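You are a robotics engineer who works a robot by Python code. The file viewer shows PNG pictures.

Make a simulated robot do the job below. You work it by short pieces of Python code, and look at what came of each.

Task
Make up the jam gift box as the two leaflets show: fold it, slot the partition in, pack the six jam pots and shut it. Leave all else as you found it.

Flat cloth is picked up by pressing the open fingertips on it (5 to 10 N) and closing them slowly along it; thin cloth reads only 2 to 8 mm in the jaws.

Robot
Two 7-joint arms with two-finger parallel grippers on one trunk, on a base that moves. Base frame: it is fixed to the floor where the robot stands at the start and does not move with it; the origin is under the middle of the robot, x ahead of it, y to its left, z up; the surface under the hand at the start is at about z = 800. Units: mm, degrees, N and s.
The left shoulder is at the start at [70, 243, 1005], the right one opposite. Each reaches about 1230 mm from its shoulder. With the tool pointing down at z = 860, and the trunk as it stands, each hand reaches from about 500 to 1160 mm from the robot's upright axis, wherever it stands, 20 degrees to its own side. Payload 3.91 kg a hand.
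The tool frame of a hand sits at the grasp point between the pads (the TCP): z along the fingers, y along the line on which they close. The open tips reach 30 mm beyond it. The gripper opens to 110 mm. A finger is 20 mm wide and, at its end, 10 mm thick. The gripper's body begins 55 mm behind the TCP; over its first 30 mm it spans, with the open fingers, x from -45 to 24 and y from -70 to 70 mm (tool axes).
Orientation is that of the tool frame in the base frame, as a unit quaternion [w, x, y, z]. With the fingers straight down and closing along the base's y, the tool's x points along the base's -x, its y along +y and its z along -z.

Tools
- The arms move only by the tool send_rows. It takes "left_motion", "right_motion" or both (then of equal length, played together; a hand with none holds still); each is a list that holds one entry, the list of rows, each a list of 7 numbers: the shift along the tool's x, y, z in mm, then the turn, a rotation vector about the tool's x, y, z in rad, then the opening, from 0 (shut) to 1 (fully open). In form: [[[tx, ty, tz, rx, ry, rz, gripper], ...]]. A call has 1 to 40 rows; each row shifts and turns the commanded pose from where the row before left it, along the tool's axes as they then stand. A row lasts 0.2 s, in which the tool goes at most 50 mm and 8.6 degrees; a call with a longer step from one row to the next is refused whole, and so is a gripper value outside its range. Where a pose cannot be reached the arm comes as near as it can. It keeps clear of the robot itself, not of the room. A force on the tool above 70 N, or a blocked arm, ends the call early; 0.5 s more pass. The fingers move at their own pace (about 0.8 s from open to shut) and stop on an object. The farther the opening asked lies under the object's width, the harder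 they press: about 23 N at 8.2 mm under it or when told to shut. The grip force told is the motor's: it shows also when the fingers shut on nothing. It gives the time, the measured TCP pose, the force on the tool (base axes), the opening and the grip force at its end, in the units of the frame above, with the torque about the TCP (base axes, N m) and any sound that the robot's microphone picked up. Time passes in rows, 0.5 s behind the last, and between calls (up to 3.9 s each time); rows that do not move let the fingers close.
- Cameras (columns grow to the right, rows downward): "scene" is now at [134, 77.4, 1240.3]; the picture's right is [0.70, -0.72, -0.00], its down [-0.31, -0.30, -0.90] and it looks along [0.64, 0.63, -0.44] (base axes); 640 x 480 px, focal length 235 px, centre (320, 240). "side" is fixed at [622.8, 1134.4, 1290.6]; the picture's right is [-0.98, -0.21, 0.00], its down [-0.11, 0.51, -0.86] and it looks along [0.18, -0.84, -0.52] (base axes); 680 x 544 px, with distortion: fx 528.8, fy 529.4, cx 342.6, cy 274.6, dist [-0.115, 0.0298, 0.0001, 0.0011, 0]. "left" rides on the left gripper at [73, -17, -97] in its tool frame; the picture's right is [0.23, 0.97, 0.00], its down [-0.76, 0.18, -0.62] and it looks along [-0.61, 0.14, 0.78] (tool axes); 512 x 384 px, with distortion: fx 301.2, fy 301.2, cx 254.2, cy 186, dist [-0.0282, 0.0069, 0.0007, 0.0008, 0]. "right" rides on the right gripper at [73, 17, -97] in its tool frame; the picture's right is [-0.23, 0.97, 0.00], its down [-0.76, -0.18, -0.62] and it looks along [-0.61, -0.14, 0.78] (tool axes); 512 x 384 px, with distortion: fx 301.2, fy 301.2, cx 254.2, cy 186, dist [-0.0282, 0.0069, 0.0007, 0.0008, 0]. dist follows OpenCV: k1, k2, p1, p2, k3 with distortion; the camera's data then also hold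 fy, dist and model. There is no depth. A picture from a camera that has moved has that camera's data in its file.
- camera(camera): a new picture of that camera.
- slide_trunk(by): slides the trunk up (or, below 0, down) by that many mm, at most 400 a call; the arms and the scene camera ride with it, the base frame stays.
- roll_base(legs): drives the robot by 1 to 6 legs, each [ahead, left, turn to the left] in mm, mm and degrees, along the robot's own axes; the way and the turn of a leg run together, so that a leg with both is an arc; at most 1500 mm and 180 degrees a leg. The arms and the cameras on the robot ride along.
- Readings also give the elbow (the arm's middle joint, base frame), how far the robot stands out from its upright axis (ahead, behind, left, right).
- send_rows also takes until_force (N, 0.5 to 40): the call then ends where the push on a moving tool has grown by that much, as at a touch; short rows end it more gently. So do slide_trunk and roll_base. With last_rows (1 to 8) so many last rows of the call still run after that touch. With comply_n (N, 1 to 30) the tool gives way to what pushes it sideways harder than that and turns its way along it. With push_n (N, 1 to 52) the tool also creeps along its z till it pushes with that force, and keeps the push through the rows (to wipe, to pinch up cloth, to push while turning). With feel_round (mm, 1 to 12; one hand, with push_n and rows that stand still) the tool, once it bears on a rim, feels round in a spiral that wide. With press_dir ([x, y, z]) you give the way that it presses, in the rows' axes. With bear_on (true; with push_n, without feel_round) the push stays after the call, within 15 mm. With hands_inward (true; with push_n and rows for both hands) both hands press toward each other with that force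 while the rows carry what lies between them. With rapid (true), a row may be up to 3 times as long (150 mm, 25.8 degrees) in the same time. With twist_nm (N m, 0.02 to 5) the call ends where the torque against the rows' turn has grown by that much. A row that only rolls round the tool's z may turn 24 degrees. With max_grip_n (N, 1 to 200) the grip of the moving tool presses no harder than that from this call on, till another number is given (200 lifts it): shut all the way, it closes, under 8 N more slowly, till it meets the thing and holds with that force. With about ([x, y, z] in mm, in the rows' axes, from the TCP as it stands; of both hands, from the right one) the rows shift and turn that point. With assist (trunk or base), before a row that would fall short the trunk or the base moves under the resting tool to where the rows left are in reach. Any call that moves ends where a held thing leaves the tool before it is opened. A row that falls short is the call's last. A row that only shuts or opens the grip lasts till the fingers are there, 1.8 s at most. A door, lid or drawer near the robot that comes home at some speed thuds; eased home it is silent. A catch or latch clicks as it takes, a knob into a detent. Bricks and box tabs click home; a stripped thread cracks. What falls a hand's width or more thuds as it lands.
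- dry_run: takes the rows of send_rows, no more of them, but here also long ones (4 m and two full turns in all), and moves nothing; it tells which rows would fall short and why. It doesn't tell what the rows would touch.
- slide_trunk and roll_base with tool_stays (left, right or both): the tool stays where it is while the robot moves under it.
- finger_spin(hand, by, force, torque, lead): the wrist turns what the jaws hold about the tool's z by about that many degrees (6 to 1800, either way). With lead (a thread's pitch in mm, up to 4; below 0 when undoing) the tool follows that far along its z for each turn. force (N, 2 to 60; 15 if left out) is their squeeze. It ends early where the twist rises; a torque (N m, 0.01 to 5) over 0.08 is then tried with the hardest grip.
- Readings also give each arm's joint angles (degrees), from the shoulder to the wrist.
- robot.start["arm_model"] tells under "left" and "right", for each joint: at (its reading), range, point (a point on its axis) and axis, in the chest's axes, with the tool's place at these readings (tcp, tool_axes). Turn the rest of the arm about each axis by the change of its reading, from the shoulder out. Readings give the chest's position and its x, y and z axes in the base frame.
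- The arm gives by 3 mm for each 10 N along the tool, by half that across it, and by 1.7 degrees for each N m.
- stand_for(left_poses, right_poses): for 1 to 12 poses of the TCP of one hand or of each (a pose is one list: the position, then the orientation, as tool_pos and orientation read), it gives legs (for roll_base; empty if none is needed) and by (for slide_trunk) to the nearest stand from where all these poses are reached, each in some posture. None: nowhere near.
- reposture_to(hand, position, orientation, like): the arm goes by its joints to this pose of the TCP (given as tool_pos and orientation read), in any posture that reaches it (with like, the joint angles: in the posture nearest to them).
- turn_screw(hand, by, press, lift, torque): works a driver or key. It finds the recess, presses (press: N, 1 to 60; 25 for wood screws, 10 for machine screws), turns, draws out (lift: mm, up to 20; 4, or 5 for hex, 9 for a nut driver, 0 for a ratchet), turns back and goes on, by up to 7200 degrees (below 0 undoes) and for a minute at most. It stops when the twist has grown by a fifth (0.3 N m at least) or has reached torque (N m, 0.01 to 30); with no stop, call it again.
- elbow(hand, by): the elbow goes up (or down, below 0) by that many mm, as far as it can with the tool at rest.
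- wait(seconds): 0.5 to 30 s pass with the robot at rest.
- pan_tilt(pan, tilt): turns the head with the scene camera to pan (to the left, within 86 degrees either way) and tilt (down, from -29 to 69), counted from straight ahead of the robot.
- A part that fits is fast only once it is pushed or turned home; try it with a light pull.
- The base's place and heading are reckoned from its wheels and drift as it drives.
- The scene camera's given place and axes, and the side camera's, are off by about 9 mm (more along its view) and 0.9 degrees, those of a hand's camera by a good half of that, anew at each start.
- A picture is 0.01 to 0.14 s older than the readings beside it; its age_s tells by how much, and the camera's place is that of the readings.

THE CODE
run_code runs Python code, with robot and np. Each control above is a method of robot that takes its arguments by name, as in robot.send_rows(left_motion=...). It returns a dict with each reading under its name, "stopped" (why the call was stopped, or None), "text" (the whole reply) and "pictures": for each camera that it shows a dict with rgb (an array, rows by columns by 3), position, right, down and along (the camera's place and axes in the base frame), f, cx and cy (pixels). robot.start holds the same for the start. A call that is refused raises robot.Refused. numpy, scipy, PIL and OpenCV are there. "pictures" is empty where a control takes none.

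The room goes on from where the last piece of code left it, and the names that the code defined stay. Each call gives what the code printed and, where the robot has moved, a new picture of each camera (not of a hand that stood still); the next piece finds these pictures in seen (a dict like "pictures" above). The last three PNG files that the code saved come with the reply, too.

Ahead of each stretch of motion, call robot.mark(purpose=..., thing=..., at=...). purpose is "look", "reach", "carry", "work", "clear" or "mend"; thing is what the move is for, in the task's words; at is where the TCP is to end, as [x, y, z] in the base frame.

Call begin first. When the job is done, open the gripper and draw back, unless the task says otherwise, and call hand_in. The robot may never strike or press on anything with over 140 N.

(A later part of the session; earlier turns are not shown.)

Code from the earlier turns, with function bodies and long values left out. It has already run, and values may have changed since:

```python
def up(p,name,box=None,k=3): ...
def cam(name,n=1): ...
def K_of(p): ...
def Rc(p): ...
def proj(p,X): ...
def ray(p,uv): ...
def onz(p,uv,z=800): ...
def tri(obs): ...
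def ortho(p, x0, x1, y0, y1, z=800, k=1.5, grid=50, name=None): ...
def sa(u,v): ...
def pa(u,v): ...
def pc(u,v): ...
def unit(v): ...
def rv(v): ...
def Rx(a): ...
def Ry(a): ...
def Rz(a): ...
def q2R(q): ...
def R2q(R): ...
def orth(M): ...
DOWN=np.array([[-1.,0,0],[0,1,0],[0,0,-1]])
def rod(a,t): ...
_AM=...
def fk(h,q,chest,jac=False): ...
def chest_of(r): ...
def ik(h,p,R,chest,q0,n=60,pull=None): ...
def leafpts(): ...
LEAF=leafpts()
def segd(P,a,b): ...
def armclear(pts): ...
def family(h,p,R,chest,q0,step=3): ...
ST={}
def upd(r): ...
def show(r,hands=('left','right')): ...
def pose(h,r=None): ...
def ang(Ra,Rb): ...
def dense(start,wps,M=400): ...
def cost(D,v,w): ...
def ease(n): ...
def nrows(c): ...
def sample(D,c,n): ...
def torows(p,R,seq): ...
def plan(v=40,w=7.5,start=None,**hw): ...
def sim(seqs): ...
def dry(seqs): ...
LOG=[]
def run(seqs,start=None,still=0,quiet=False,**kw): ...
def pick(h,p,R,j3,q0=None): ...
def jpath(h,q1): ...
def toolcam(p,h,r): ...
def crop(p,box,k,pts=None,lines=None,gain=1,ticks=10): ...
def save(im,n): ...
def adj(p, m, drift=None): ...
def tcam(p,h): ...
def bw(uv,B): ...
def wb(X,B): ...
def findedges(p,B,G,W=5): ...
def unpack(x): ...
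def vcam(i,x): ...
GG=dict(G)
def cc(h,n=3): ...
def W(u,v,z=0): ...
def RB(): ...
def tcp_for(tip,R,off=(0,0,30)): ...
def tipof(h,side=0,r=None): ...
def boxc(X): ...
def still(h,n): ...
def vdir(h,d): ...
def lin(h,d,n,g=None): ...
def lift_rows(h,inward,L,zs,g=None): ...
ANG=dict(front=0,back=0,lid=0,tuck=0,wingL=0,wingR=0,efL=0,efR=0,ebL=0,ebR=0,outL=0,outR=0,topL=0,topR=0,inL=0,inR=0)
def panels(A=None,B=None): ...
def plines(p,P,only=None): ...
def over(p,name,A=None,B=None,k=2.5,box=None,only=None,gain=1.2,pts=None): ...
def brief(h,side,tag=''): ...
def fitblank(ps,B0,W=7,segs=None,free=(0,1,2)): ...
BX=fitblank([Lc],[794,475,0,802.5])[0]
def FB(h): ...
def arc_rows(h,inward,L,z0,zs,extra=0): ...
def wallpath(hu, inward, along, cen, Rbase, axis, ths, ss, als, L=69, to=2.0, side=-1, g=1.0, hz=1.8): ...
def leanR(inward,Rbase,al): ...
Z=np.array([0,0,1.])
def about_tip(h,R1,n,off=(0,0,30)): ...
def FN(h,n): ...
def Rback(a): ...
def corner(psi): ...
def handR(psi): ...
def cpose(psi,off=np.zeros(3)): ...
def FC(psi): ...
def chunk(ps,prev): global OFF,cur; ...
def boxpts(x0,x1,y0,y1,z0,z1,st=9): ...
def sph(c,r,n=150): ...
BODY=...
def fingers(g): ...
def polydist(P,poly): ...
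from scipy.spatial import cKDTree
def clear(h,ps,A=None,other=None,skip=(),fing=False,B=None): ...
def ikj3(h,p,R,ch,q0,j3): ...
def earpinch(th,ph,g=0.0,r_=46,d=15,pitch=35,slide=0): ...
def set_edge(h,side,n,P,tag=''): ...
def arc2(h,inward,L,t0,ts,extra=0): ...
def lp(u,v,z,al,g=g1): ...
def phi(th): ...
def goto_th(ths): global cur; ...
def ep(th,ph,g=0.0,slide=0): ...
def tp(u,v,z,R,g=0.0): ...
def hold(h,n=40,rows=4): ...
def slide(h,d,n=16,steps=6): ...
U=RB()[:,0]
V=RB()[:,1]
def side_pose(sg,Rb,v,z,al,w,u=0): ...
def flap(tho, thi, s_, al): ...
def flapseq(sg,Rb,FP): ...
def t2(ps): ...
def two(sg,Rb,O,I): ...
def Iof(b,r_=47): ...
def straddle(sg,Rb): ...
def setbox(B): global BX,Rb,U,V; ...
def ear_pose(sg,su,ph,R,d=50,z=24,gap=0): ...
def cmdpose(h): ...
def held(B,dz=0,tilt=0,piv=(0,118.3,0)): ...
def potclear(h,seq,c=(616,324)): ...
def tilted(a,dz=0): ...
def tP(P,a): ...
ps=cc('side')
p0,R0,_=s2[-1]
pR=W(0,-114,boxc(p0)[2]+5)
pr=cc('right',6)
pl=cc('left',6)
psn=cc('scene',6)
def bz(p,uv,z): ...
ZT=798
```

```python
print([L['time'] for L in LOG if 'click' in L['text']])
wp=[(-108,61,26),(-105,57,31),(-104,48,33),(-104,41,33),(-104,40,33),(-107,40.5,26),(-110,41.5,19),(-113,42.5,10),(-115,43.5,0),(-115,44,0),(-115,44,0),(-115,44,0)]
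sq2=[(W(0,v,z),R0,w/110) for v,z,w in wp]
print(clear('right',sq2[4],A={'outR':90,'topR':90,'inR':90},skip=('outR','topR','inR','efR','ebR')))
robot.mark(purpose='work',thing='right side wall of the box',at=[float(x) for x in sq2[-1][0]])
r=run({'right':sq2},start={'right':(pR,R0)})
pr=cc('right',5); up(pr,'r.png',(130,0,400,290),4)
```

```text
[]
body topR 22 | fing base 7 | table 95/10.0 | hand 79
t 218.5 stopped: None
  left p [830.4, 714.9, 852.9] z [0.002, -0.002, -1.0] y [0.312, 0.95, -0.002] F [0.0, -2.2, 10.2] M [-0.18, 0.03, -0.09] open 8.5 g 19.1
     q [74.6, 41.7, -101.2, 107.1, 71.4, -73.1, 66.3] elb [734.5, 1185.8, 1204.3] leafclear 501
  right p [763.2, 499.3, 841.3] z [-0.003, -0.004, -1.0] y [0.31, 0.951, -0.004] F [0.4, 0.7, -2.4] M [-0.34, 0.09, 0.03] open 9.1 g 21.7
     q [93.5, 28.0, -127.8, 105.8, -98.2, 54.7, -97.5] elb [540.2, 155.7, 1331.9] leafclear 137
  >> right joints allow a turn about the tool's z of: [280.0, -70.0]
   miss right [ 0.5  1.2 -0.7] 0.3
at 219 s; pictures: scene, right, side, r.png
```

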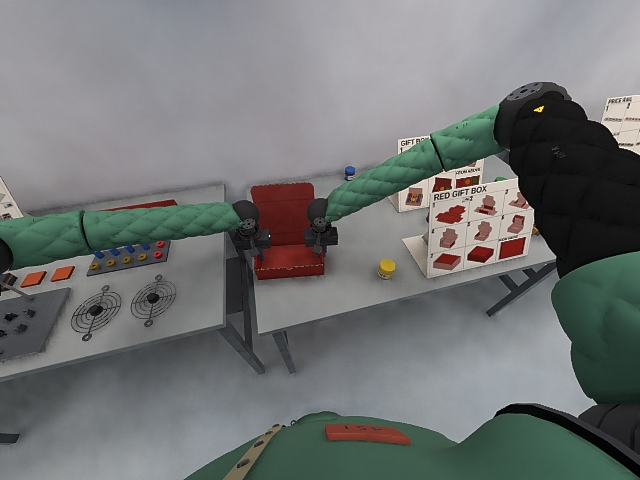

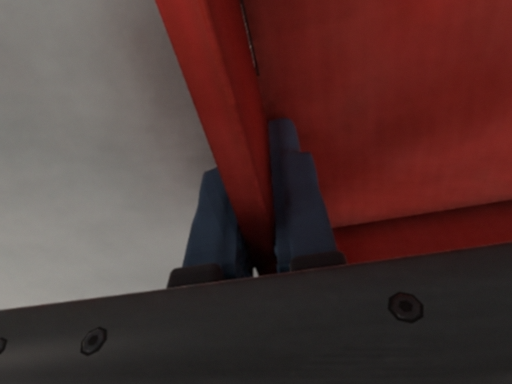

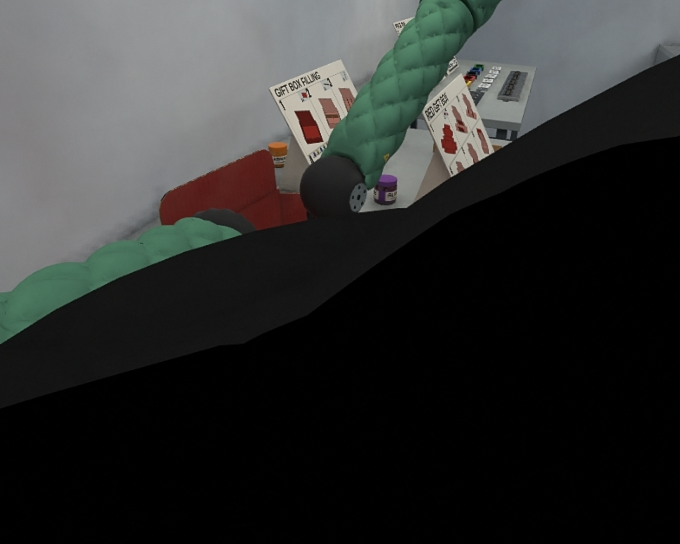

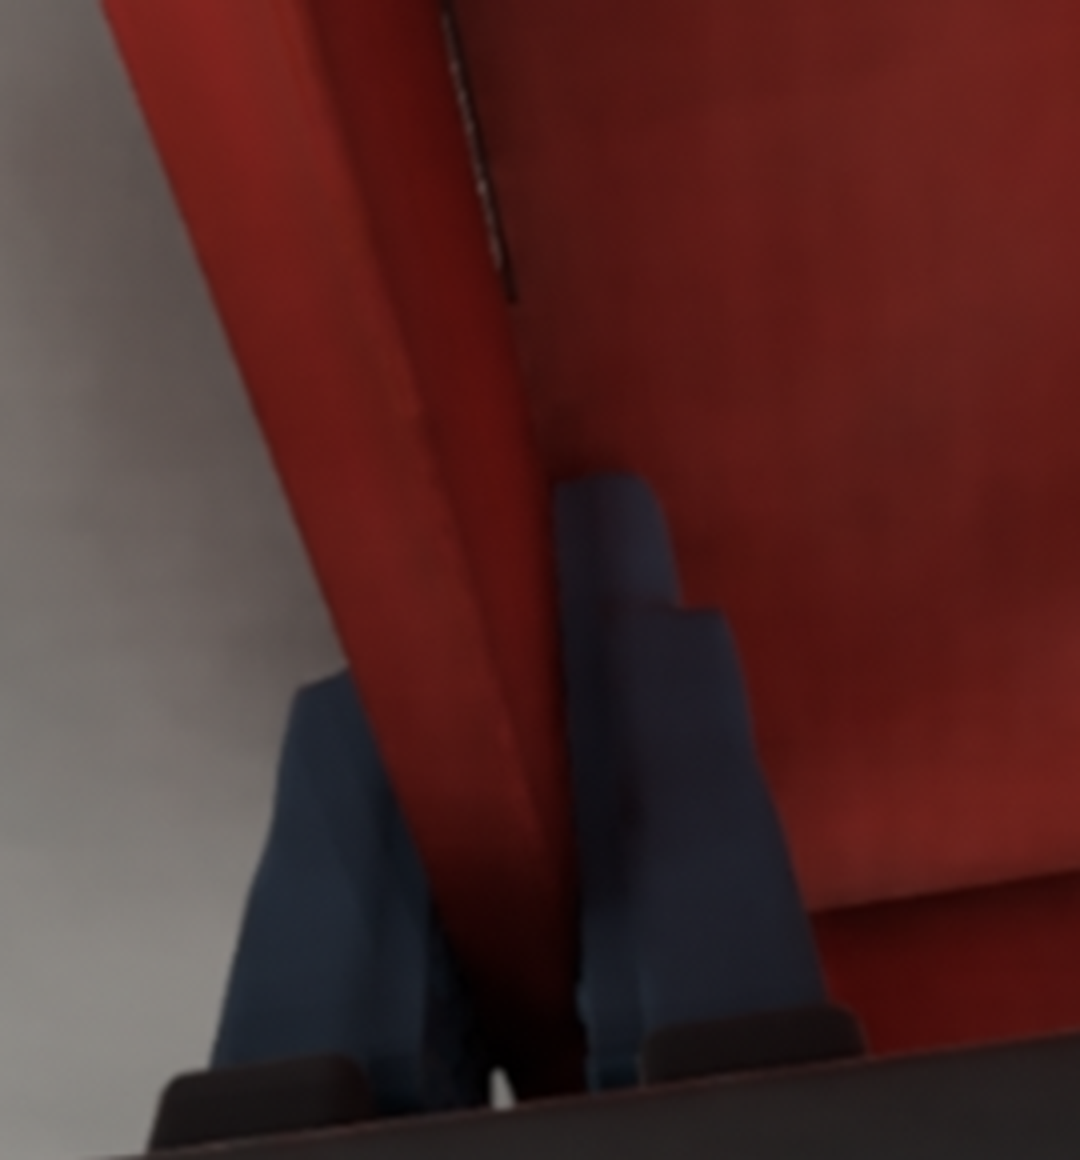

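```python
ANG.update(outR=90,topR=90,inR=90,efR=90,ebR=90)
im=crop(ps,(415,235,475,300),14,ticks=5); save(im,'pot.png')
am=robot.start['arm_model']['left']
print(am)
print(LEAF if not isinstance(LEAF,np.ndarray) else LEAF.shape)
for h in BODY:
    Bd=BODY[h]
    for z0,z1 in [(-60,-54),(-90,-60),(-130,-90),(-170,-130),(-260,-170)]:
        m=(Bd[:,2]>=z0)&(Bd[:,2]<=z1)
        if m.any(): print(h,z0,z1,Bd[m,:2].min(0),Bd[m,:2].max(0))
```

```text
{'at': [2.66, 84.73, 25.05, 129.94, 103.94, -114.3, 41.84], 'range': [[-66.0, 170.0], [-23.0, 147.0], [-147.0, 147.0], [2.0, 144.0], [-164.0, 164.0], [-115.0, 115.0], [-172.0, 172.0]], 'point': [[61.9, 151.9, 1.8], [61.9, 238.5, 2.2], [62.7, 400.1, -12.1], [97.3, 778.6, -27.8], [226.0, 710.2, 47.5], [454.3, 502.8, 189.1], [455.2, 503.2, 134.1]], 'axis': [[0.0, -1.0, -0.004], [0.9985, -0.0002, 0.0544], [-0.005, -0.9961, 0.0878], [0.4719, -0.0798, -0.878], [-0.6728, 0.6111, -0.4171], [-0.6667, -0.7451, -0.0163], [-0.0155, -0.008, 0.9998]], 'slides': [False, False, False, False, False, False, False], 'tcp': [457.3, 504.3, -0.9], 'tool_axes': [[-0.9999, -0.0003, -0.0155], [-0.0004, 1.0, 0.0079], [0.0155, 0.008, -0.9998]]}
(1200, 3)
left -60 -54 [-24. -68.] [24. 68.]
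left -90 -60 [-45. -68.] [88.8 68. ]
left -130 -90 [-45. -58.] [99.6 58. ]
left -170 -130 [-45.3 -46.6] [47.5 43.7]
left -260 -170 [-51.6 -51.4] [51.7 51.9]
right -60 -54 [-24. -68.] [24. 68.]
right -90 -60 [-45. -68.] [88.8 68. ]
right -130 -90 [-45. -58.] [99.6 58. ]
right -170 -130 [-45.3 -46.6] [47.5 43.7]
right -260 -170 [-51.6 -51.4] [51.7 51.9]
at 219 s; pictures: pot.png
```

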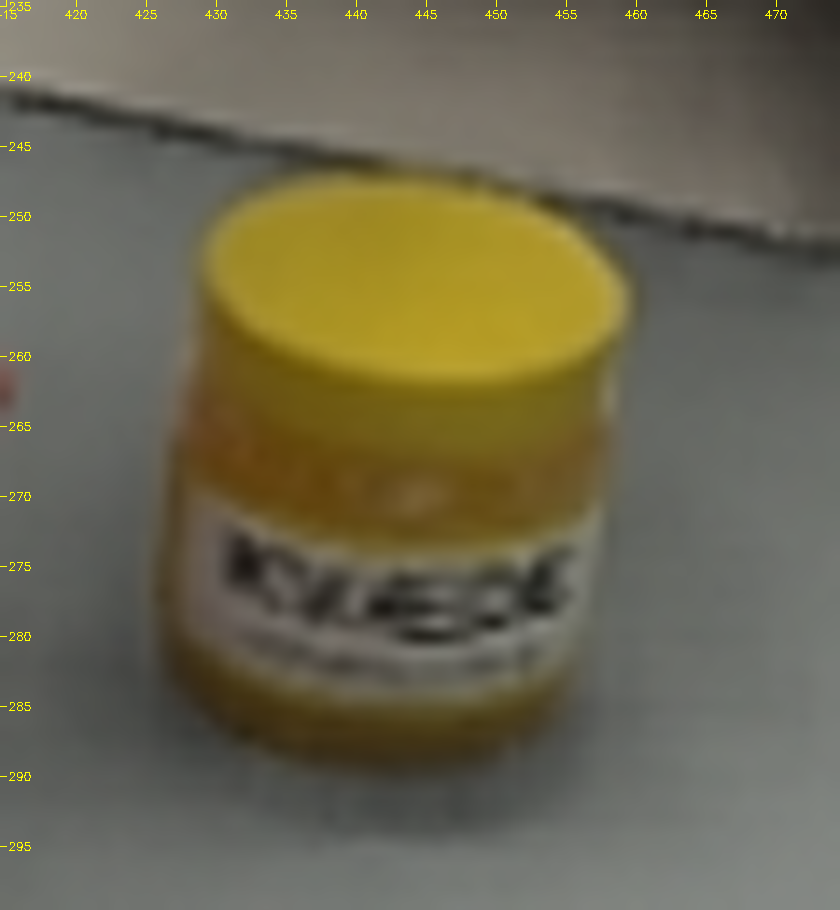

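```python
from scipy.optimize import least_squares
def circ(c,r,z,n=72):
    t=np.linspace(0,2*np.pi,n+1); return np.c_[c[0]+r*np.cos(t),c[1]+r*np.sin(t),np.full(n+1,z)]
def dpoly(uv,P):
    a,b=P[:-1],P[1:]; d=b-a; out=[]
    for x in np.array(uv,float):
        t=np.clip(((x-a)*d).sum(1)/(d*d).sum(1),0,1); out.append(np.linalg.norm(a+t[:,None]*d-x,axis=1).min())
    return np.array(out)
f=lambda L:[(415+(x+.5)/14-.5,235+(y+.5)/14-.5) for x,y in L]
top=f([(202,255),(260,195),(380,170),(520,192),(600,245),(632,300),(590,352),(480,383),(340,368),(245,320)])
lidb=f([(340,440),(480,462),(560,445)])
bot=f([(165,670),(230,725),(330,762),(430,772),(520,750),(570,700)])
def res(x):
    return np.r_[dpoly(top,proj(ps,circ(x[:2],x[2],x[3]))),dpoly(bot,proj(ps,circ(x[:2],x[4],801))),dpoly(lidb,proj(ps,circ(x[:2],x[2],x[5])))]
s=least_squares(res,[616,324,26,855,27.5,843]); print(s.x,np.abs(s.fun).max())
x=s.x
im=crop(ps,(415,235,475,300),14,ticks=5,lines=[proj(ps,circ(x[:2],x[2],x[3])),proj(ps,circ(x[:2],x[4],801)),proj(ps,circ(x[:2],x[4],838)),proj(ps,circ(x[:2],x[2],x[5]))]); save(im,'pot.png')
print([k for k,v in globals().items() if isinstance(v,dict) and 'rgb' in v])
import os; print(os.getcwd(),os.listdir('.'))
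```

```text
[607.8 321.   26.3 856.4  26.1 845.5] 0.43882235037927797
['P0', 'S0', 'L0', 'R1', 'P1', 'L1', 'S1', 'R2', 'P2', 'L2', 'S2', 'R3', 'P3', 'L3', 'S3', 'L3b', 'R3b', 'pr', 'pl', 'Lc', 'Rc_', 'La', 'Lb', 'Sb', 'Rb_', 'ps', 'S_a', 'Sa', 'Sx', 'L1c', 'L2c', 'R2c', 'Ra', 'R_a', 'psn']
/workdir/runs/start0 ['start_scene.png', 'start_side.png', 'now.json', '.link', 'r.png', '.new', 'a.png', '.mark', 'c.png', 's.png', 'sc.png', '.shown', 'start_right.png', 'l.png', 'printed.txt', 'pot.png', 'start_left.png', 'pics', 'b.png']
at 219 s; pictures: pot.png
```

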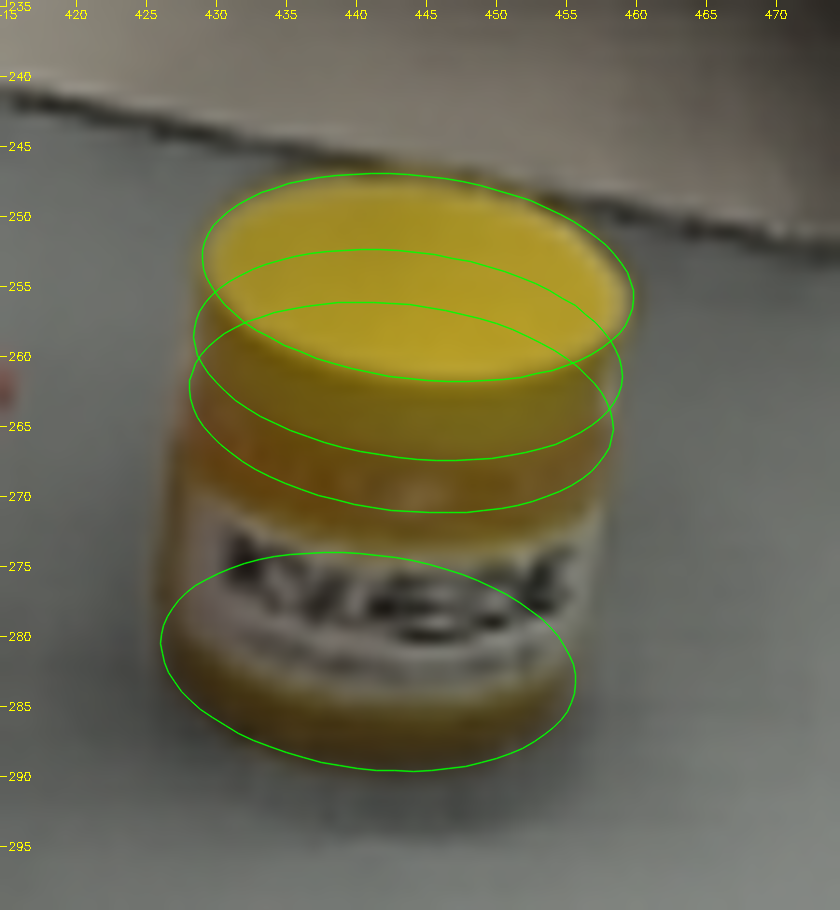

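```python
def chest_at(x,y,hd,z): return (np.array([x,y,0])+Rz(hd)@np.array([10,-3,0])+Z*z,Rz(hd-0.3))
LT=cKDTree(LEAF)
def handleaf(h,p,R,g): return LT.query(np.vstack([BODY[h],fingers(g)])@R.T+p)[0].min()
def simq(h,seq,q,ch,tag='',pr_=True):
    q=np.array(q,float); mc=mh=ml=1e9; me=0; rng=_AM[h]['rng']; out=[]
    for p,R,g in seq:
        q,e,pts=ik(h,p,R,ch,q); mc=min(mc,armclear(pts)); me=max(me,e); mh=min(mh,handleaf(h,p,R,g)); ml=min(ml,(q-rng[:,0]).min(),(rng[:,1]-q).min()); out.append(pts)
    if pr_: print(f' {h} {tag:10s} n={len(seq)} q',np.round(q).astype(int).tolist(),'elb',np.round(pts[3]).astype(int).tolist(),f'arm {mc:.0f} hand {mh:.0f} lim {ml:.0f} err {me:.1f}')
    return q,out
def Rt(yaw,lean=0): return Rz(yaw)@Ry(-lean)@DOWN   # lean>0: wrist moves to the camera side
print(Rt(0,20)[:,2],Rt(0,0)[:,0])
def path(a,wps,v=45,w=8):
    D=dense(a,wps); c=cost(D,v,w); return sample(D,c,nrows(c))
def PZ(x,y,z,yaw,lean=0,g=0.5): return (np.array([x,y,z],float),Rt(yaw,lean),g)
def trial(Bn,st,orange_yaw=-9):
    ch0=chest_of(ST); qs={h:np.array(ST[h+'_joint angles'],float) for h in ('left','right')}; cur={}
    Wn=lambda u,v,z:np.array([Bn[0],Bn[1],800])+Rz(Bn[2])@np.array([u,v,z])
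    for h,sg in(('left',1),('right',-1)):
        a=(*pose(h),0); s=path(a,[(Wn(0,sg*114,50),Rt(Bn[2]),0)]); s+=path(s[-1],[(Wn(-30,sg*114,220),Rt(Bn[2]),.3)])
        qs[h],_=simq(h,s,qs[h],ch0,'boxmove')
    ch=chest_at(*st)
    for h in qs: p,R,_=fk(h,qs[h],ch); cur[h]=(p,R,.3); print('  after drive',h,p)
    def go(h,tag,wps):
        s=path(cur[h],wps); qs[h],o=simq(h,s,qs[h],ch,tag); cur[h]=s[-1]
    y=Bn[2]
    go('right','long',[PZ(600,-400,1100,-9),PZ(561,-403,865,-9.5)])
    go('left','steady',[(Wn(-60,70,330),Rt(y-60,20),.3),(Wn(0,70,62),Rt(y-90,30),.1)])
    go('right','long>box',[PZ(561,-403,960,-9.5),PZ(640,-330,1170,10),PZ(700,100,1170,y+70),(Wn(0,0,200),Rt(y+90),0),(Wn(0,0,68),Rt(y+90),0)])
    go('right','short',[(Wn(0,0,200),Rt(y+90),0),PZ(700,100,1150,y+60),PZ(640,-330,1150,0),PZ(566,-363,960,-9),PZ(566,-363,865,-9)])
    go('right','short>box',[PZ(566,-363,960,-9.5),PZ(640,-330,1170,0),PZ(700,100,1170,y),(Wn(0,-35,200),Rt(y),0),(Wn(0,-35,68),Rt(y),0)])
    go('left','red',[(Wn(0,70,200),Rt(y-90,30),.1),PZ(800,330,1130,-20),PZ(1015,170,980,-9),PZ(1015,170,877,-9)])
    go('left','red>box',[PZ(1015,170,980,-9),PZ(800,280,1000,y),(Wn(35,72,200),Rt(y,15),.5),(Wn(35,72,90),Rt(y,15),.5)])
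    go('left','blue',[(Wn(35,72,200),Rt(y,15),.5),PZ(800,280,1000,y),PZ(1150,175,980,-9,15),PZ(1175,165,877,-9,15)])
    go('right','orange',[(Wn(0,-35,200),Rt(y),0),PZ(760,100,1150,y),PZ(1060,-200,1130,orange_yaw),PZ(1085,-210,877,orange_yaw)])
    go('right','or>box',[PZ(1075,-205,1160,orange_yaw),PZ(780,100,1170,y),(Wn(35,0,200),Rt(y,15),.5),(Wn(35,0,90),Rt(y,15),.5)])
    go('right','green',[(Wn(35,0,200),Rt(y,15),.5),PZ(740,100,1150,y),PZ(790,-400,1130,-9),PZ(820,-465,877,-9)])
    go('right','purple',[PZ(800,-440,1160,-9),PZ(780,-20,1160,-9),PZ(755,-20,877,-9)])
trial((745,480,10),(165,0,-9,1460))
```

```text
[ 0.3  0.  -0.9] [-1.  0.  0.]
 left boxmove    n=12 q [79, 31, -92, 119, 78, -88, 114] elb [780, 1080, 1233] arm 363 hand 340 lim 25 err 0.0
 right boxmove    n=12 q [110, 44, -129, 114, -86, 62, -141] elb [416, 52, 1439] arm 71 hand 123 lim 16 err 0.0
  after drive left [ 751.1 -113.6 1162.1]
  after drive right [ 813.2 -333.  1162.9]
 right long       n=14 q [86, 56, -143, 123, -130, 48, -95] elb [443, -737, 1408] arm 97 hand 80 lim 4 err 0.0
 left steady     n=25 q [72, 85, -125, 96, 133, -31, -99] elb [425, 740, 1422] arm 229 hand 66 lim 2 err 0.0
 right long>box   n=34 q [66, -23, -118, 61, -108, 64, -172] elb [668, -90, 1255] arm 15 hand 67 lim 0 err 183.9
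 right short      n=33 q [67, 60, -119, 123, -131, 60, -102] elb [391, -745, 1327] arm 19 hand 38 lim 0 err 182.4
 right short>box  n=32 q [46, -23, -90, 53, -133, 82, -117] elb [584, -71, 1131] arm -46 hand 40 lim 0 err 83.5
 left red        n=24 q [70, 42, -104, 81, 79, -61, 43] elb [720, 491, 1313] arm 55 hand 40 lim 19 err 0.0
 left red>box    n=20 q [68, 86, -115, 108, 53, -38, 62] elb [418, 742, 1424] arm 56 hand 40 lim 24 err 0.0
 left blue       n=23 q [69, 33, -101, 59, 77, -49, 34] elb [753, 411, 1294] arm 103 hand 68 lim 24 err 0.0
 right orange     n=31 q [62, 13, -83, 50, -111, 74, -141] elb [655, -416, 1220] arm -37 hand 17 lim 0 err 80.7
 right or>box     n=32 q [46, -23, -90, 54, -147, 77, -113] elb [582, -71, 1129] arm -46 hand 18 lim 0 err 123.3
 right green      n=33 q [56, 52, -86, 94, -113, 69, -135] elb [426, -706, 1261] arm -39 hand 51 lim 0 err 121.4
 right purple     n=26 q [56, 21, -95, 100, -124, 80, -96] elb [597, -483, 1173] arm 22 hand 11 lim 19 err 0.0
at 219 s; pictures: none, as the robot has not moved
```

```python
def trial(Bn,st,verbose=True,eup=0):
    ch0=chest_of(ST); qs={h:np.array(ST[h+'_joint angles'],float) for h in ('left','right')}; cur={}
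    Wn=lambda u,v,z:np.array([Bn[0],Bn[1],800])+Rz(Bn[2])@np.array([u,v,z])
    for h,sg in(('left',1),('right',-1)):
        a=(*pose(h),0); s=path(a,[(Wn(0,sg*114,50),Rt(Bn[2]),0)]); s+=path(s[-1],[(Wn(-30,sg*114,220),Rt(Bn[2]),.3)])
        qs[h],_=simq(h,s,qs[h],ch0,'boxmove')
    ch=chest_at(*st)
    for h in qs: p,R,_=fk(h,qs[h],ch); cur[h]=(p,R,.3); print('  after drive',h,p)
    def go(h,tag,wps):
        s=path(cur[h],wps,v=70,w=12); qs[h],o=simq(h,s,qs[h],ch,tag); cur[h]=s[-1]
    y=Bn[2]
    go('left','steady',[(Wn(-60,70,330),Rt(y-60,20),.3),(Wn(0,70,62),Rt(y-90,30),.1)])
    go('right','long',[PZ(680,-330,1160,0),PZ(561,-403,1000,-9.5),PZ(561,-403,865,-9.5)])
    go('right','long>box',[PZ(561,-403,1000,-9.5),PZ(680,-300,1180,10),PZ(740,150,1180,y+70),(Wn(0,0,200),Rt(y+90),0),(Wn(0,0,68),Rt(y+90),0)])
    go('right','short',[(Wn(0,0,200),Rt(y+90),0),PZ(740,150,1160,y+60),PZ(680,-300,1160,0),PZ(566,-363,1000,-9),PZ(566,-363,865,-9)])
    go('right','short>box',[PZ(566,-363,1000,-9.5),PZ(680,-300,1180,0),PZ(740,150,1180,y),(Wn(0,-35,200),Rt(y),0),(Wn(0,-35,68),Rt(y),0)])
    go('right','orange',[(Wn(0,-35,200),Rt(y),0),PZ(780,150,1160,y),PZ(1060,-200,1140,-9),PZ(1085,-210,877,-9)])
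    go('right','or>box',[PZ(1075,-205,1170,-9),PZ(780,150,1180,y),(Wn(35,0,200),Rt(y,15),.5),(Wn(35,0,90),Rt(y,15),.5)])
    go('right','green',[(Wn(35,0,200),Rt(y,15),.5),PZ(760,150,1160,y),PZ(790,-400,1140,-9),PZ(820,-465,877,-9)])
    go('right','purple',[PZ(800,-440,1170,-9),PZ(780,-20,1160,-9),PZ(755,-20,877,-9)])
for st in [(150,60,25,1470),(130,120,15,1470)]:
    print(st); trial((745,480,10),st)
```

```text
(150, 60, 25, 1470)
 left boxmove    n=12 q [79, 31, -92, 119, 78, -88, 114] elb [780, 1080, 1233] arm 363 hand 340 lim 25 err 0.0
 right boxmove    n=12 q [110, 44, -129, 114, -86, 62, -141] elb [416, 52, 1439] arm 71 hand 123 lim 16 err 0.0
  after drive left [ 699.5  293.6 1172.1]
  after drive right [ 873.6  146.4 1172.9]
 left steady     n=16 q [60, 44, -96, 85, 103, -51, -77] elb [297, 773, 1268] arm 269 hand 132 lim 21 err 0.0
 right long       n=16 q [120, 147, -147, 125, -136, 75, -149] elb [118, -571, 1217] arm 105 hand 76 lim 0 err 43.8
 right long>box   n=23 q [83, 1, -133, 79, -91, 49, -172] elb [799, 102, 1386] arm 105 hand 73 lim 0 err 43.6
 right short      n=23 q [123, 147, -147, 127, -138, 78, -146] elb [128, -566, 1201] arm 83 hand 42 lim 0 err 77.2
 right short>box  n=22 q [82, 5, -129, 82, -93, 50, -85] elb [814, 68, 1380] arm 83 hand 42 lim 0 err 61.0
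 right orange     n=21 q [88, 55, -139, 75, -74, 42, -133] elb [796, -392, 1433] arm 38 hand 16 lim 5 err 0.0
 right or>box     n=22 q [86, 0, -133, 81, -106, 50, -71] elb [796, 116, 1414] arm 47 hand 18 lim 5 err 0.0
 right green      n=23 q [98, 95, -146, 101, -103, 44, -135] elb [526, -637, 1434] arm 97 hand 51 lim 0 err 0.0
 right purple     n=18 q [78, 57, -128, 117, -123, 53, -73] elb [781, -408, 1383] arm 44 hand 12 lim 3 err 0.0
(130, 120, 15, 1470)
 left boxmove    n=12 q [79, 31, -92, 119, 78, -88, 114] elb [780, 1080, 1233] arm 363 hand 340 lim 25 err 0.0
 right boxmove    n=12 q [110, 44, -129, 114, -86, 62, -141] elb [416, 52, 1439] arm 71 hand 123 lim 16 err 0.0
  after drive left [ 711.7  254.6 1172.1]
  after drive right [ 857.6   79.5 1172.9]
 left steady     n=15 q [61, 52, -99, 92, 102, -43, -69] elb [340, 837, 1293] arm 257 hand 107 lim 17 err 0.0
 right long       n=15 q [88, 98, -146, 119, -127, 42, -118] elb [342, -638, 1439] arm 98 hand 76 lim 0 err 0.0
 right long>box   n=23 q [85, -12, -132, 81, -91, 46, -172] elb [730, 164, 1405] arm 99 hand 73 lim 0 err 122.6
 right short      n=23 q [87, 94, -147, 121, -131, 43, -110] elb [385, -630, 1438] arm 58 hand 42 lim 0 err 137.6
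 right short>box  n=22 q [71, 6, -113, 81, -106, 64, -94] elb [763, 1, 1288] arm 61 hand 42 lim 2 err 0.0
 right orange     n=21 q [73, 49, -111, 64, -85, 55, -141] elb [710, -385, 1348] arm 17 hand 16 lim 24 err 0.0
 right or>box     n=22 q [74, 2, -116, 80, -119, 63, -83] elb [762, 39, 1314] arm 29 hand 18 lim 23 err 0.0
 right green      n=23 q [85, 81, -132, 92, -93, 43, -144] elb [502, -588, 1434] arm 97 hand 51 lim 15 err 0.0
 right purple     n=18 q [77, 52, -124, 112, -118, 54, -85] elb [697, -413, 1372] arm 44 hand 12 lim 15 err 0.0
at 219 s; pictures: none, as the robot has not moved
```

```python
pL,RL=pose('left'); pRr,RR_=pose('right')
c0=(pL+pRr)/2; d=pL-pRr; y0=np.degrees(np.arctan2(d[1],d[0]))-90
print(c0,y0,np.linalg.norm(d[:2]),[np.degrees(np.arctan2(R[1,1],R[0,1]))-90 for R in(RL,RR_)])
y0=-18.0
def both(c,yaw,dz):
    T=Rz(yaw-y0); o=np.array([c[0],c[1],c0[2]+dz]); return {'left':(o+T@(pL-c0),T@RL,0.0),'right':(o+T@(pRr-c0),T@RR_,0.0)}
tgt=np.array([760,500.])
ks=[both(c0[:2]+(tgt-c0[:2])*e,y0*(1-e),dz) for e,dz in zip(np.r_[0,ease(8)],[5,9,12,13,13,12,9,4,0])]+[both(tgt,0,-0.5)]
mv={h:[k[h] for k in ks] for h in('left','right')}
sim(mv); print(potclear('right',mv['right'],(608,321)))
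for st in [(140,90,15,1470),(150,60,18,1470),(140,120,20,1470)]:
    print(st)
    Bn=(760,500,0); Wn=lambda u,v,z:np.array([Bn[0],Bn[1],800])+Rz(Bn[2])@np.array([u,v,z])
    q=np.array(ST['right_joint angles'],float)
    s=mv['right']+path(mv['right'][-1],[(Wn(-30,-114,215),Rt(0),.3)]); q,_=simq('right',s,q,chest_of(ST),'mv')
    ch=chest_at(*st); p,R,_=fk('right',q,ch); cur=(p,R,.3); print('  after drive',p)
    for tag,wps in [('long',[PZ(700,-330,1160,-5),PZ(620,-413,1000,-9.5),PZ(620,-413,865,-9.5)]),
        ('long>box',[PZ(620,-413,1000,-9.5),PZ(700,-300,1180,-20),PZ(740,150,1180,-70),(Wn(0,-60,200),Rt(-90),0),(Wn(0,-60,68),Rt(-90),0)]),
        ('short',[(Wn(0,-60,200),Rt(-90),0),PZ(740,150,1160,-70),PZ(680,-300,1160,-20),PZ(566,-363,1000,-9),PZ(566,-363,865,-9)]),
        ('short>box',[PZ(566,-363,1000,-9.5),PZ(680,-300,1180,0),PZ(740,150,1180,0),(Wn(0,-35,200),Rt(0),0),(Wn(0,-35,68),Rt(0),0)]),
        ('orange',[(Wn(0,-35,200),Rt(0),0),PZ(800,150,1160,-30),PZ(1070,-200,1140,-99,12),PZ(1085,-205,877,-99,12)]),
        ('or>box',[PZ(1075,-205,1170,-99,12),PZ(800,150,1180,-30,12),(Wn(35,0,200),Rt(0,12),.5),(Wn(35,0,90),Rt(0,12),.5)])]:
        s=path(cur,wps,v=70,w=12); q,_=simq('right',s,q,ch,tag); cur=s[-1]
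```

```text
[796.8 607.1 847.1] -17.31164610884656 225.8300245760071 [np.float64(-18.171615419462185), np.float64(-18.058233212099182)]
 sim left 10 rows q [ 71.7  32.1 -99.4 107.6  68.7 -76.7  94.2] elb [ 760.4 1097.4 1169.4] minclear 390 err 0.0
 sim right 10 rows q [  95.1   35.9 -130.7  103.4  -95.5   52.7 -127.1] elb [ 494.    96.5 1337.6] minclear 79 err 0.0
100
(140, 90, 15, 1470)
 right mv         n=16 q [109, 43, -128, 115, -87, 62, -128] elb [428, 60, 1435] arm 79 hand 145 lim 16 err 0.0
  after drive [ 851.4   67.2 1167.8]
 right long       n=15 q [90, 92, -147, 117, -124, 43, -116] elb [408, -657, 1437] arm 98 hand 82 lim 0 err 0.0
 right long>box   n=22 q [73, 3, -115, 78, -103, 62, 6] elb [769, 1, 1297] arm 89 hand 81 lim 2 err 0.0
 right short      n=22 q [84, 91, -145, 124, -135, 43, -103] elb [421, -653, 1436] arm 58 hand 42 lim 2 err 0.0
 right short>box  n=23 q [71, 1, -112, 74, -104, 64, -86] elb [759, 18, 1283] arm 60 hand 42 lim 3 err 0.0
 right orange     n=22 q [74, 45, -112, 66, -96, 64, -40] elb [738, -382, 1344] arm 18 hand 46 lim 25 err 0.0
 right or>box     n=22 q [73, -3, -114, 71, -112, 65, -80] elb [754, 55, 1305] arm 30 hand 45 lim 20 err 0.0
(150, 60, 18, 1470)
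 right mv         n=16 q [109, 43, -128, 115, -87, 62, -128] elb [428, 60, 1435] arm 79 hand 145 lim 16 err 0.0
  after drive [ 861.6   74.5 1167.8]
 right long       n=15 q [88, 95, -147, 120, -129, 43, -110] elb [436, -678, 1438] arm 98 hand 82 lim 0 err 0.0
 right long>box   n=22 q [71, 4, -112, 77, -104, 64, 7] elb [781, -5, 1286] arm 88 hand 81 lim 2 err 0.0
 right short      n=22 q [82, 91, -146, 126, -141, 44, -96] elb [462, -670, 1436] arm 58 hand 42 lim 1 err 0.0
 right short>box  n=23 q [69, 2, -110, 73, -105, 66, -84] elb [770, 13, 1272] arm 60 hand 42 lim 2 err 0.0
 right orange     n=22 q [72, 49, -109, 70, -99, 66, -36] elb [755, -410, 1342] arm 20 hand 46 lim 25 err 0.0
 right or>box     n=22 q [72, -2, -112, 70, -114, 67, -79] elb [764, 50, 1295] arm 32 hand 45 lim 21 err 0.0
(140, 120, 20, 1470)
 right mv         n=16 q [109, 43, -128, 115, -87, 62, -128] elb [428, 60, 1435] arm 79 hand 145 lim 16 err 0.0
  after drive [ 850.7  159.3 1167.8]
 right long       n=16 q [92, 104, -147, 115, -122, 43, -125] elb [369, -626, 1432] arm 98 hand 82 lim 0 err 0.0
 right long>box   n=22 q [70, 13, -111, 85, -108, 65, 9] elb [793, -7, 1282] arm 89 hand 81 lim 3 err 0.0
 right short      n=22 q [85, 101, -146, 122, -134, 42, -110] elb [389, -623, 1444] arm 58 hand 42 lim 1 err 0.0
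 right short>box  n=23 q [67, 12, -106, 82, -111, 68, -83] elb [780, 5, 1255] arm 60 hand 42 lim 3 err 0.0
 right orange     n=22 q [67, 55, -102, 69, -101, 66, -41] elb [728, -381, 1332] arm 14 hand 46 lim 22 err 0.0
 right or>box     n=22 q [70, 8, -107, 79, -120, 70, -78] elb [780, 42, 1275] arm 26 hand 45 lim 19 err 0.0
at 219 s; pictures: none, as the robot has not moved
```

```python
robot.mark(purpose='carry',thing='folded gift box',at=[float(x) for x in mv['right'][-1][0]])
mv2={h:mv[h]+[(mv[h][-1][0],mv[h][-1][1],g) for g in (0,.2,.34)] for h in mv}
r=run(mv2,start={'left':tilted(-0.5,-1)[:2],'right':sq2[-1][:2]})
setbox([760,500,0]); print(BX,U,V)
pr=cc('right',4); pl=cc('left',4); ps=cc('side',4)
over(pr,'r.png',k=2.2,box=(0,0,512,300)); ZT=800.5; over(pl,'l.png',k=2.2,box=(0,0,512,300)); ZT=798
```

```text
t 221.8 stopped: None
  left p [757.6, 613.1, 848.8] z [0.002, 0.002, -1.0] y [0.006, 1.0, 0.002] F [-0.5, -0.5, -0.1] M [-0.03, 0.0, 0.0] open 37.5 g 0.1
     q [71.8, 32.0, -99.6, 108.4, 68.1, -77.1, 95.1] elb [759.3, 1099.7, 1168.4] leafclear 386
  right p [759.6, 387.8, 840.5] z [-0.002, 0.002, -1.0] y [0.006, 1.0, 0.002] F [-0.3, 0.9, 0.1] M [-0.01, 0.01, 0.01] open 36.9 g 0.0
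     q [90.8, 39.5, -123.9, 104.7, -99.4, 57.5, -127.0] elb [466.7, 82.4, 1309.3] leafclear 70
  >> left joints allow a turn about the tool's z of: [270.0, -80.0]
  >> right joints allow a turn about the tool's z of: [300.0, -40.0]
   miss left [-1.   0.2 -3.6] 0.27
   miss right [-1.8  0.7 -0.3] 0.46
[760. 500.   0. 802.] [1. 0. 0.] [0. 1. 0.]
at 222 s; pictures: scene, right, left, side, r.png, l.png
```

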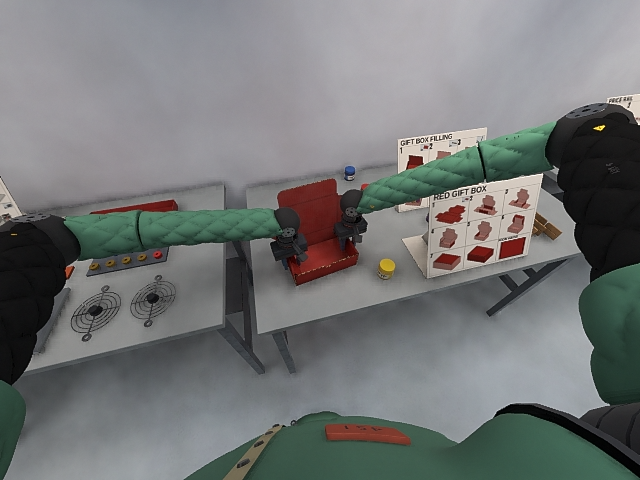

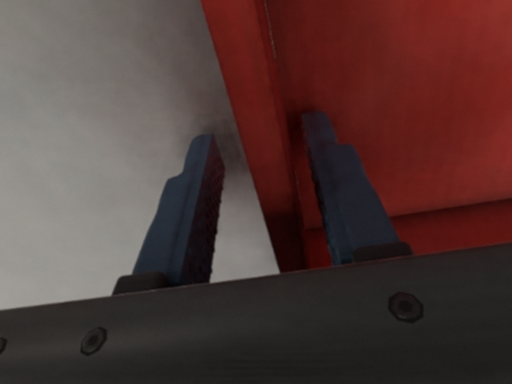

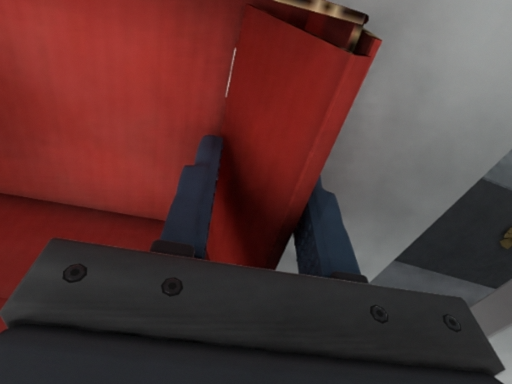

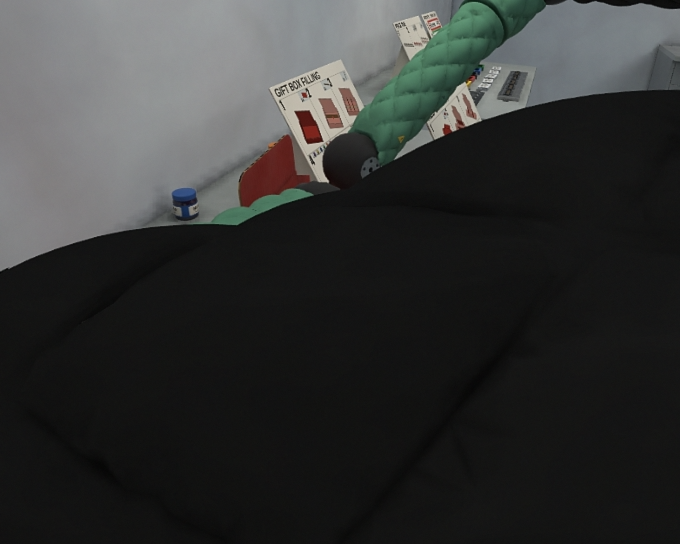

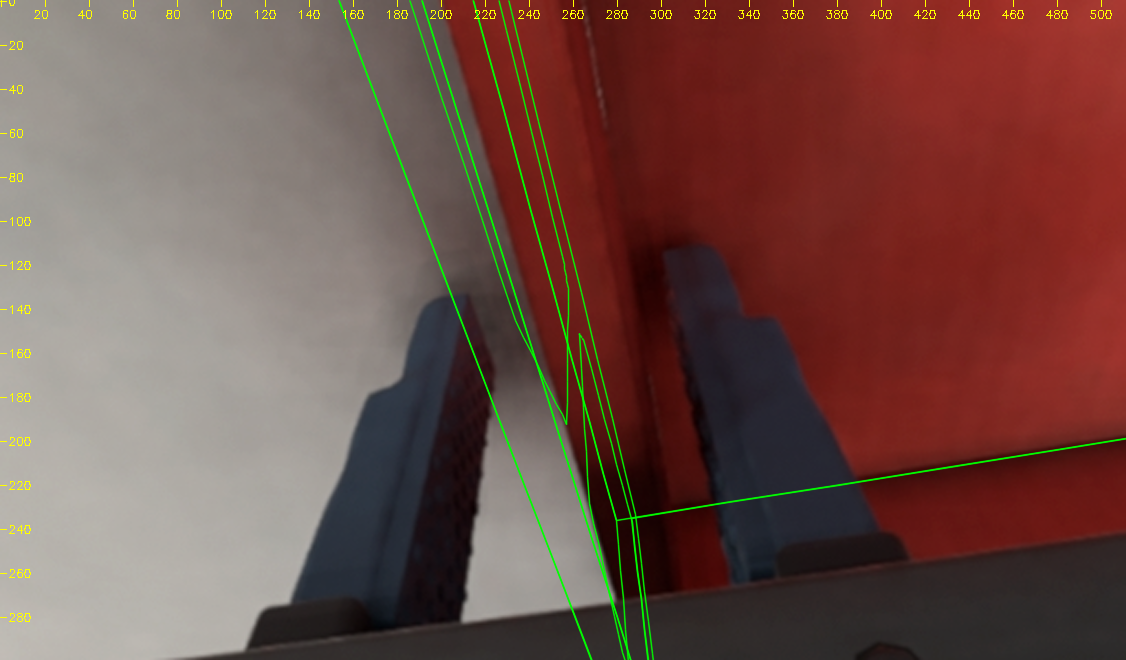

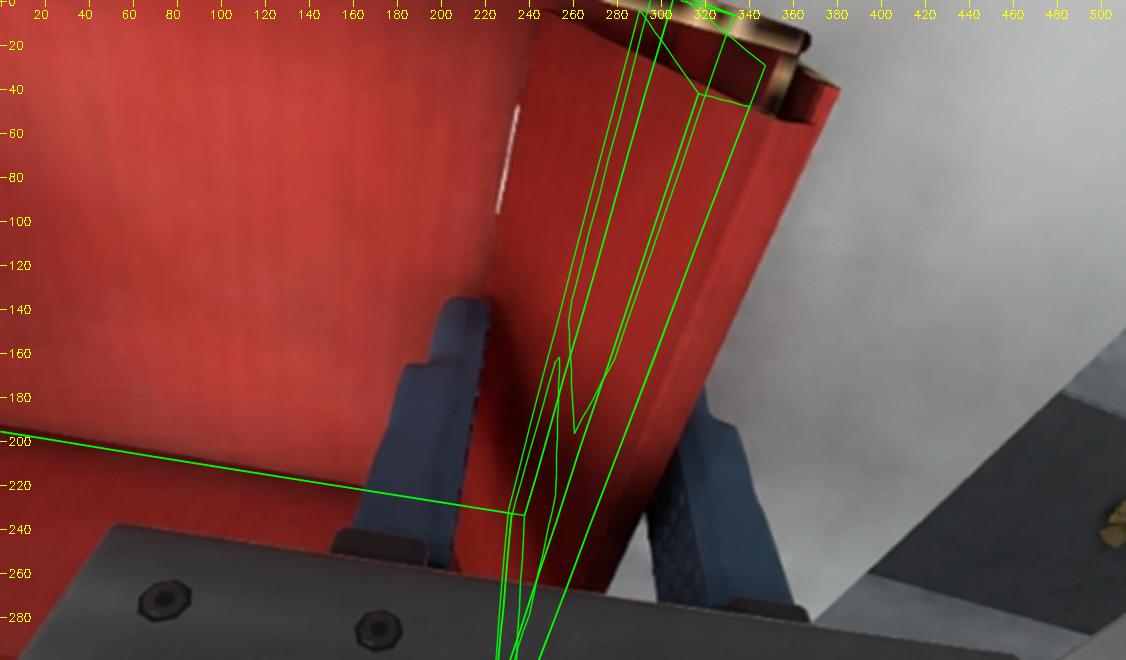

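```python
print('right: tab',[bz(pr,uv,3) for uv in [(268,12),(275,57),(297,178)]])
print('right: top outer',[bz(pr,uv,73) for uv in [(203,2),(232,110),(279,270)]],'top inner',[bz(pr,uv,72) for uv in [(248,5),(272,110),(290,215)]])
print('back floor edge',[bz(pr,uv,3) for uv in [(392,217),(510,198)]])
ZT=800.5
print('left: tab',[bz(pl,uv,3) for uv in [(235,48),(226,96)]])
print('left: top outer',[bz(pl,uv,73) for uv in [(381,40),(320,175),(276,268)]],'top inner',[bz(pl,uv,72) for uv in [(352,53),(300,170)]])
print('front wall top',[bz(pl,uv,71) for uv in [(275,0),(365,22)]])
print('back floor edge',[bz(pl,uv,3) for uv in [(0,194),(165,220)]])
ZT=798
up(pr,'r.png',(190,0,340,290),4); up(pl,'l.png',(200,0,400,150),6)
```

```text
right: tab [array([-47.2, -98.8,   3. ]), array([-31. , -99.4,   3. ]), array([ 30.9, -99.7,   3. ])]
right: top outer [array([ -61.7, -108.7,   73. ]), array([ -43. , -109.3,   73. ]), array([   9.7, -109.8,   73. ])] top inner [array([ -59.5, -102. ,   72. ]), array([ -40.7, -101.8,   72. ]), array([ -11.3, -102.9,   72. ])]
back floor edge [array([ 71.9, -50.1,   3. ]), array([72. , 13.8,  3. ])]
left: tab [array([-47.7,  91.6,   3. ]), array([-24.4,  91.4,   3. ])]
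left: top outer [array([-74.4, 124.9,  73. ]), array([-34.2, 124.8,  73. ]), array([ 14.4, 124. ,  73. ])] top inner [array([-69.9, 119.8,  72. ]), array([-33.9, 118.4,  72. ])]
front wall top [array([-76.4,  98.7,  71. ]), array([-76.9, 120.3,  71. ])]
back floor edge [array([ 71.2, -39.6,   3. ]), array([70.6, 65.6,  3. ])]
at 222 s; pictures: r.png, l.png
```

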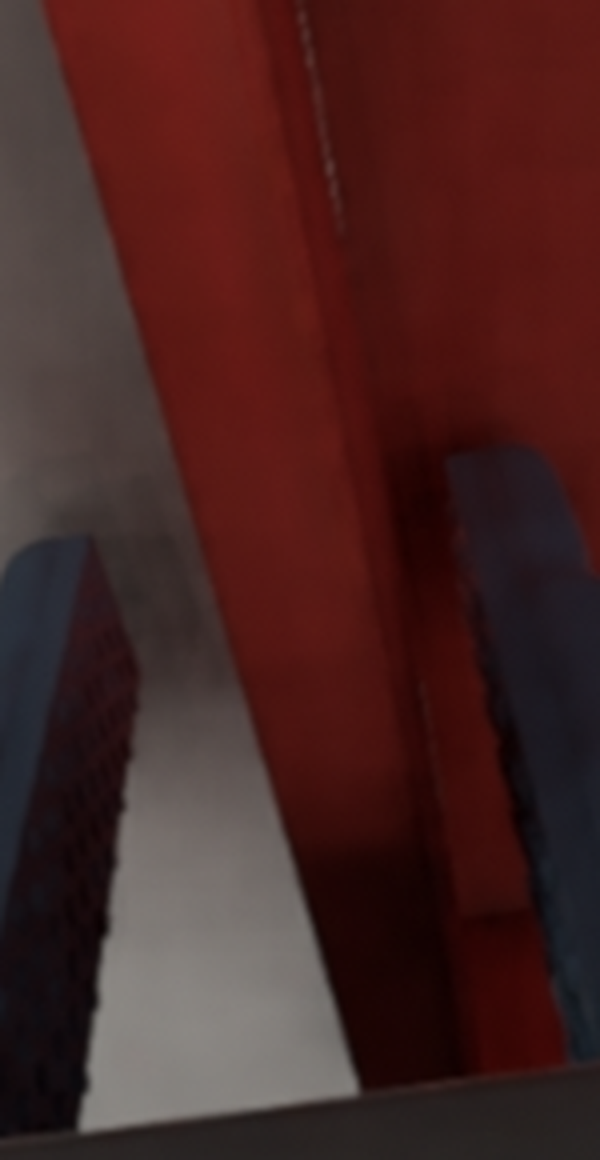

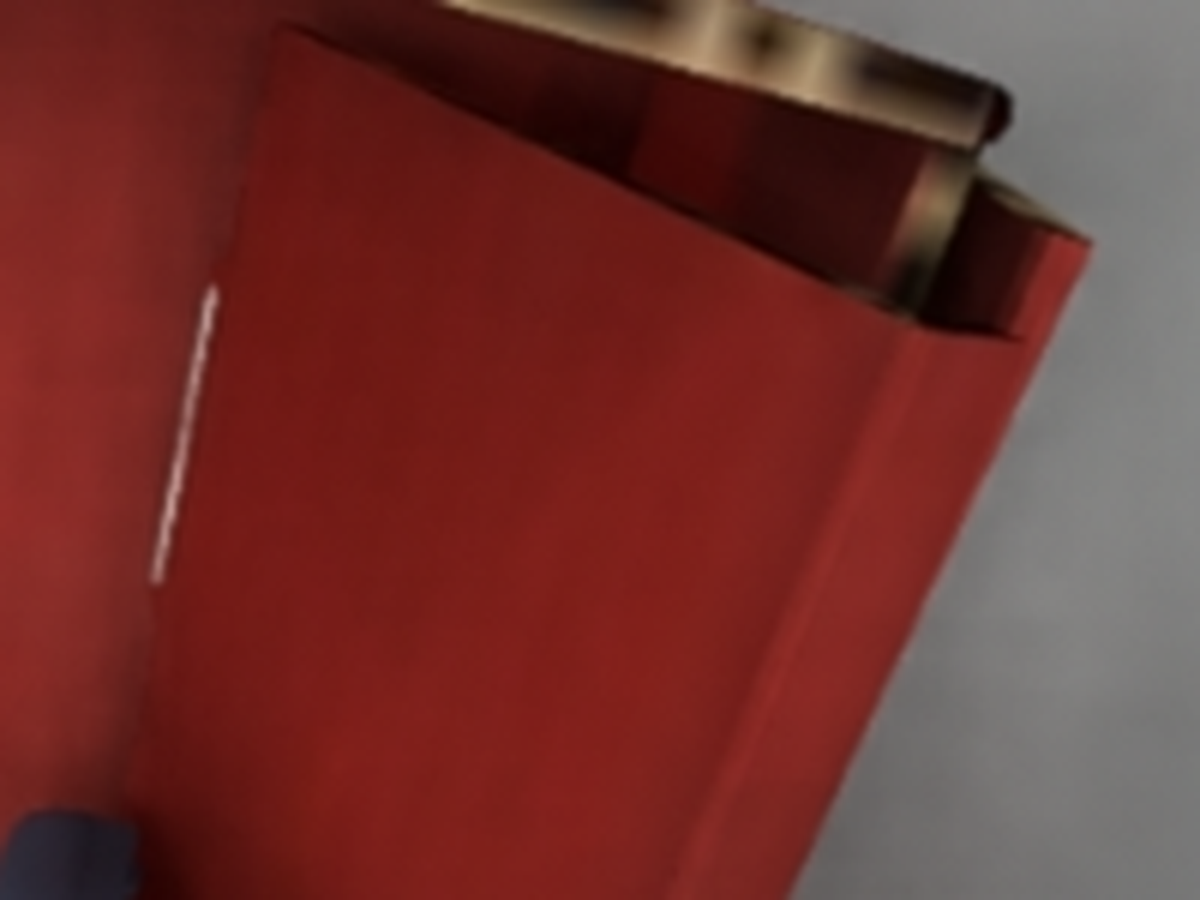

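```python
RL0=mv['left'][-1][1]; RR0=mv['right'][-1][1]
xl=mv['left'][-1][0][0]; xr=mv['right'][-1][0][0]
wl=[(111,849,39),(110.5,846.5,39),(111.5,846,33),(114,846,26),(116.5,846,19),(119,846,10),(120.4,846,0),(120.4,846,0),(120.4,846,0),(120.4,843,0),(120.4,839.5,0),(120.4,836.5,0),(120.4,836.5,0)]
wr=[(-110,842,33),(-107,843.5,24),(-105.5,844,15),(-105.2,844,6),(-105.2,844,0),(-105.2,844,0),(-105.2,844,0),(-105.2,844,0),(-105.2,844,0),(-105.2,841,0),(-105.2,837.5,0),(-105.2,834.5,0),(-105.2,834.5,0)]
sq3={'left':[(np.array([xl,500+v,z]),RL0,w/110) for v,z,w in wl],'right':[(np.array([xr,500+v,z]),RR0,w/110) for v,z,w in wr]}
robot.mark(purpose='mend',thing='side wall tabs of the box',at=[float(x) for x in sq3['left'][-1][0]])
r=run(sq3,start={h:mv[h][-1][:2] for h in mv})
pr=cc('right',4); pl=cc('left',4)
up(pr,'r.png',(140,0,340,150),6); up(pl,'l.png',(200,0,400,150),6)
```

```text
t 224.5 stopped: None
  left p [758.2, 621.4, 842.9] z [0.006, 0.004, -1.0] y [0.008, 1.0, 0.004] F [0.3, 3.7, 17.2] M [0.11, -0.1, -0.01] open 8.5 g 20.2
     q [71.0, 32.5, -99.7, 108.0, 67.3, -76.7, 94.4] elb [754.6, 1109.4, 1165.3] leafclear 393
  right p [760.8, 394.5, 842.1] z [-0.002, -0.008, -1.0] y [0.006, 1.0, -0.008] F [-3.5, -4.3, 20.3] M [-0.11, 0.08, -0.22] open 9.1 g 23.1
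     q [90.5, 38.6, -123.6, 104.3, -99.3, 58.0, -126.5] elb [475.1, 86.5, 1310.6] leafclear 76
  >> left joints allow a turn about the tool's z of: [270.0, -110.0]
  >> right joints allow a turn about the tool's z of: [300.0, -40.0]
  >> heard: click, click
   miss left [-0.4  1.   6.4] 0.48
   miss right [-0.6 -0.3  7.6] 0.36
at 225 s; pictures: scene, right, left, side, r.png, l.png
```

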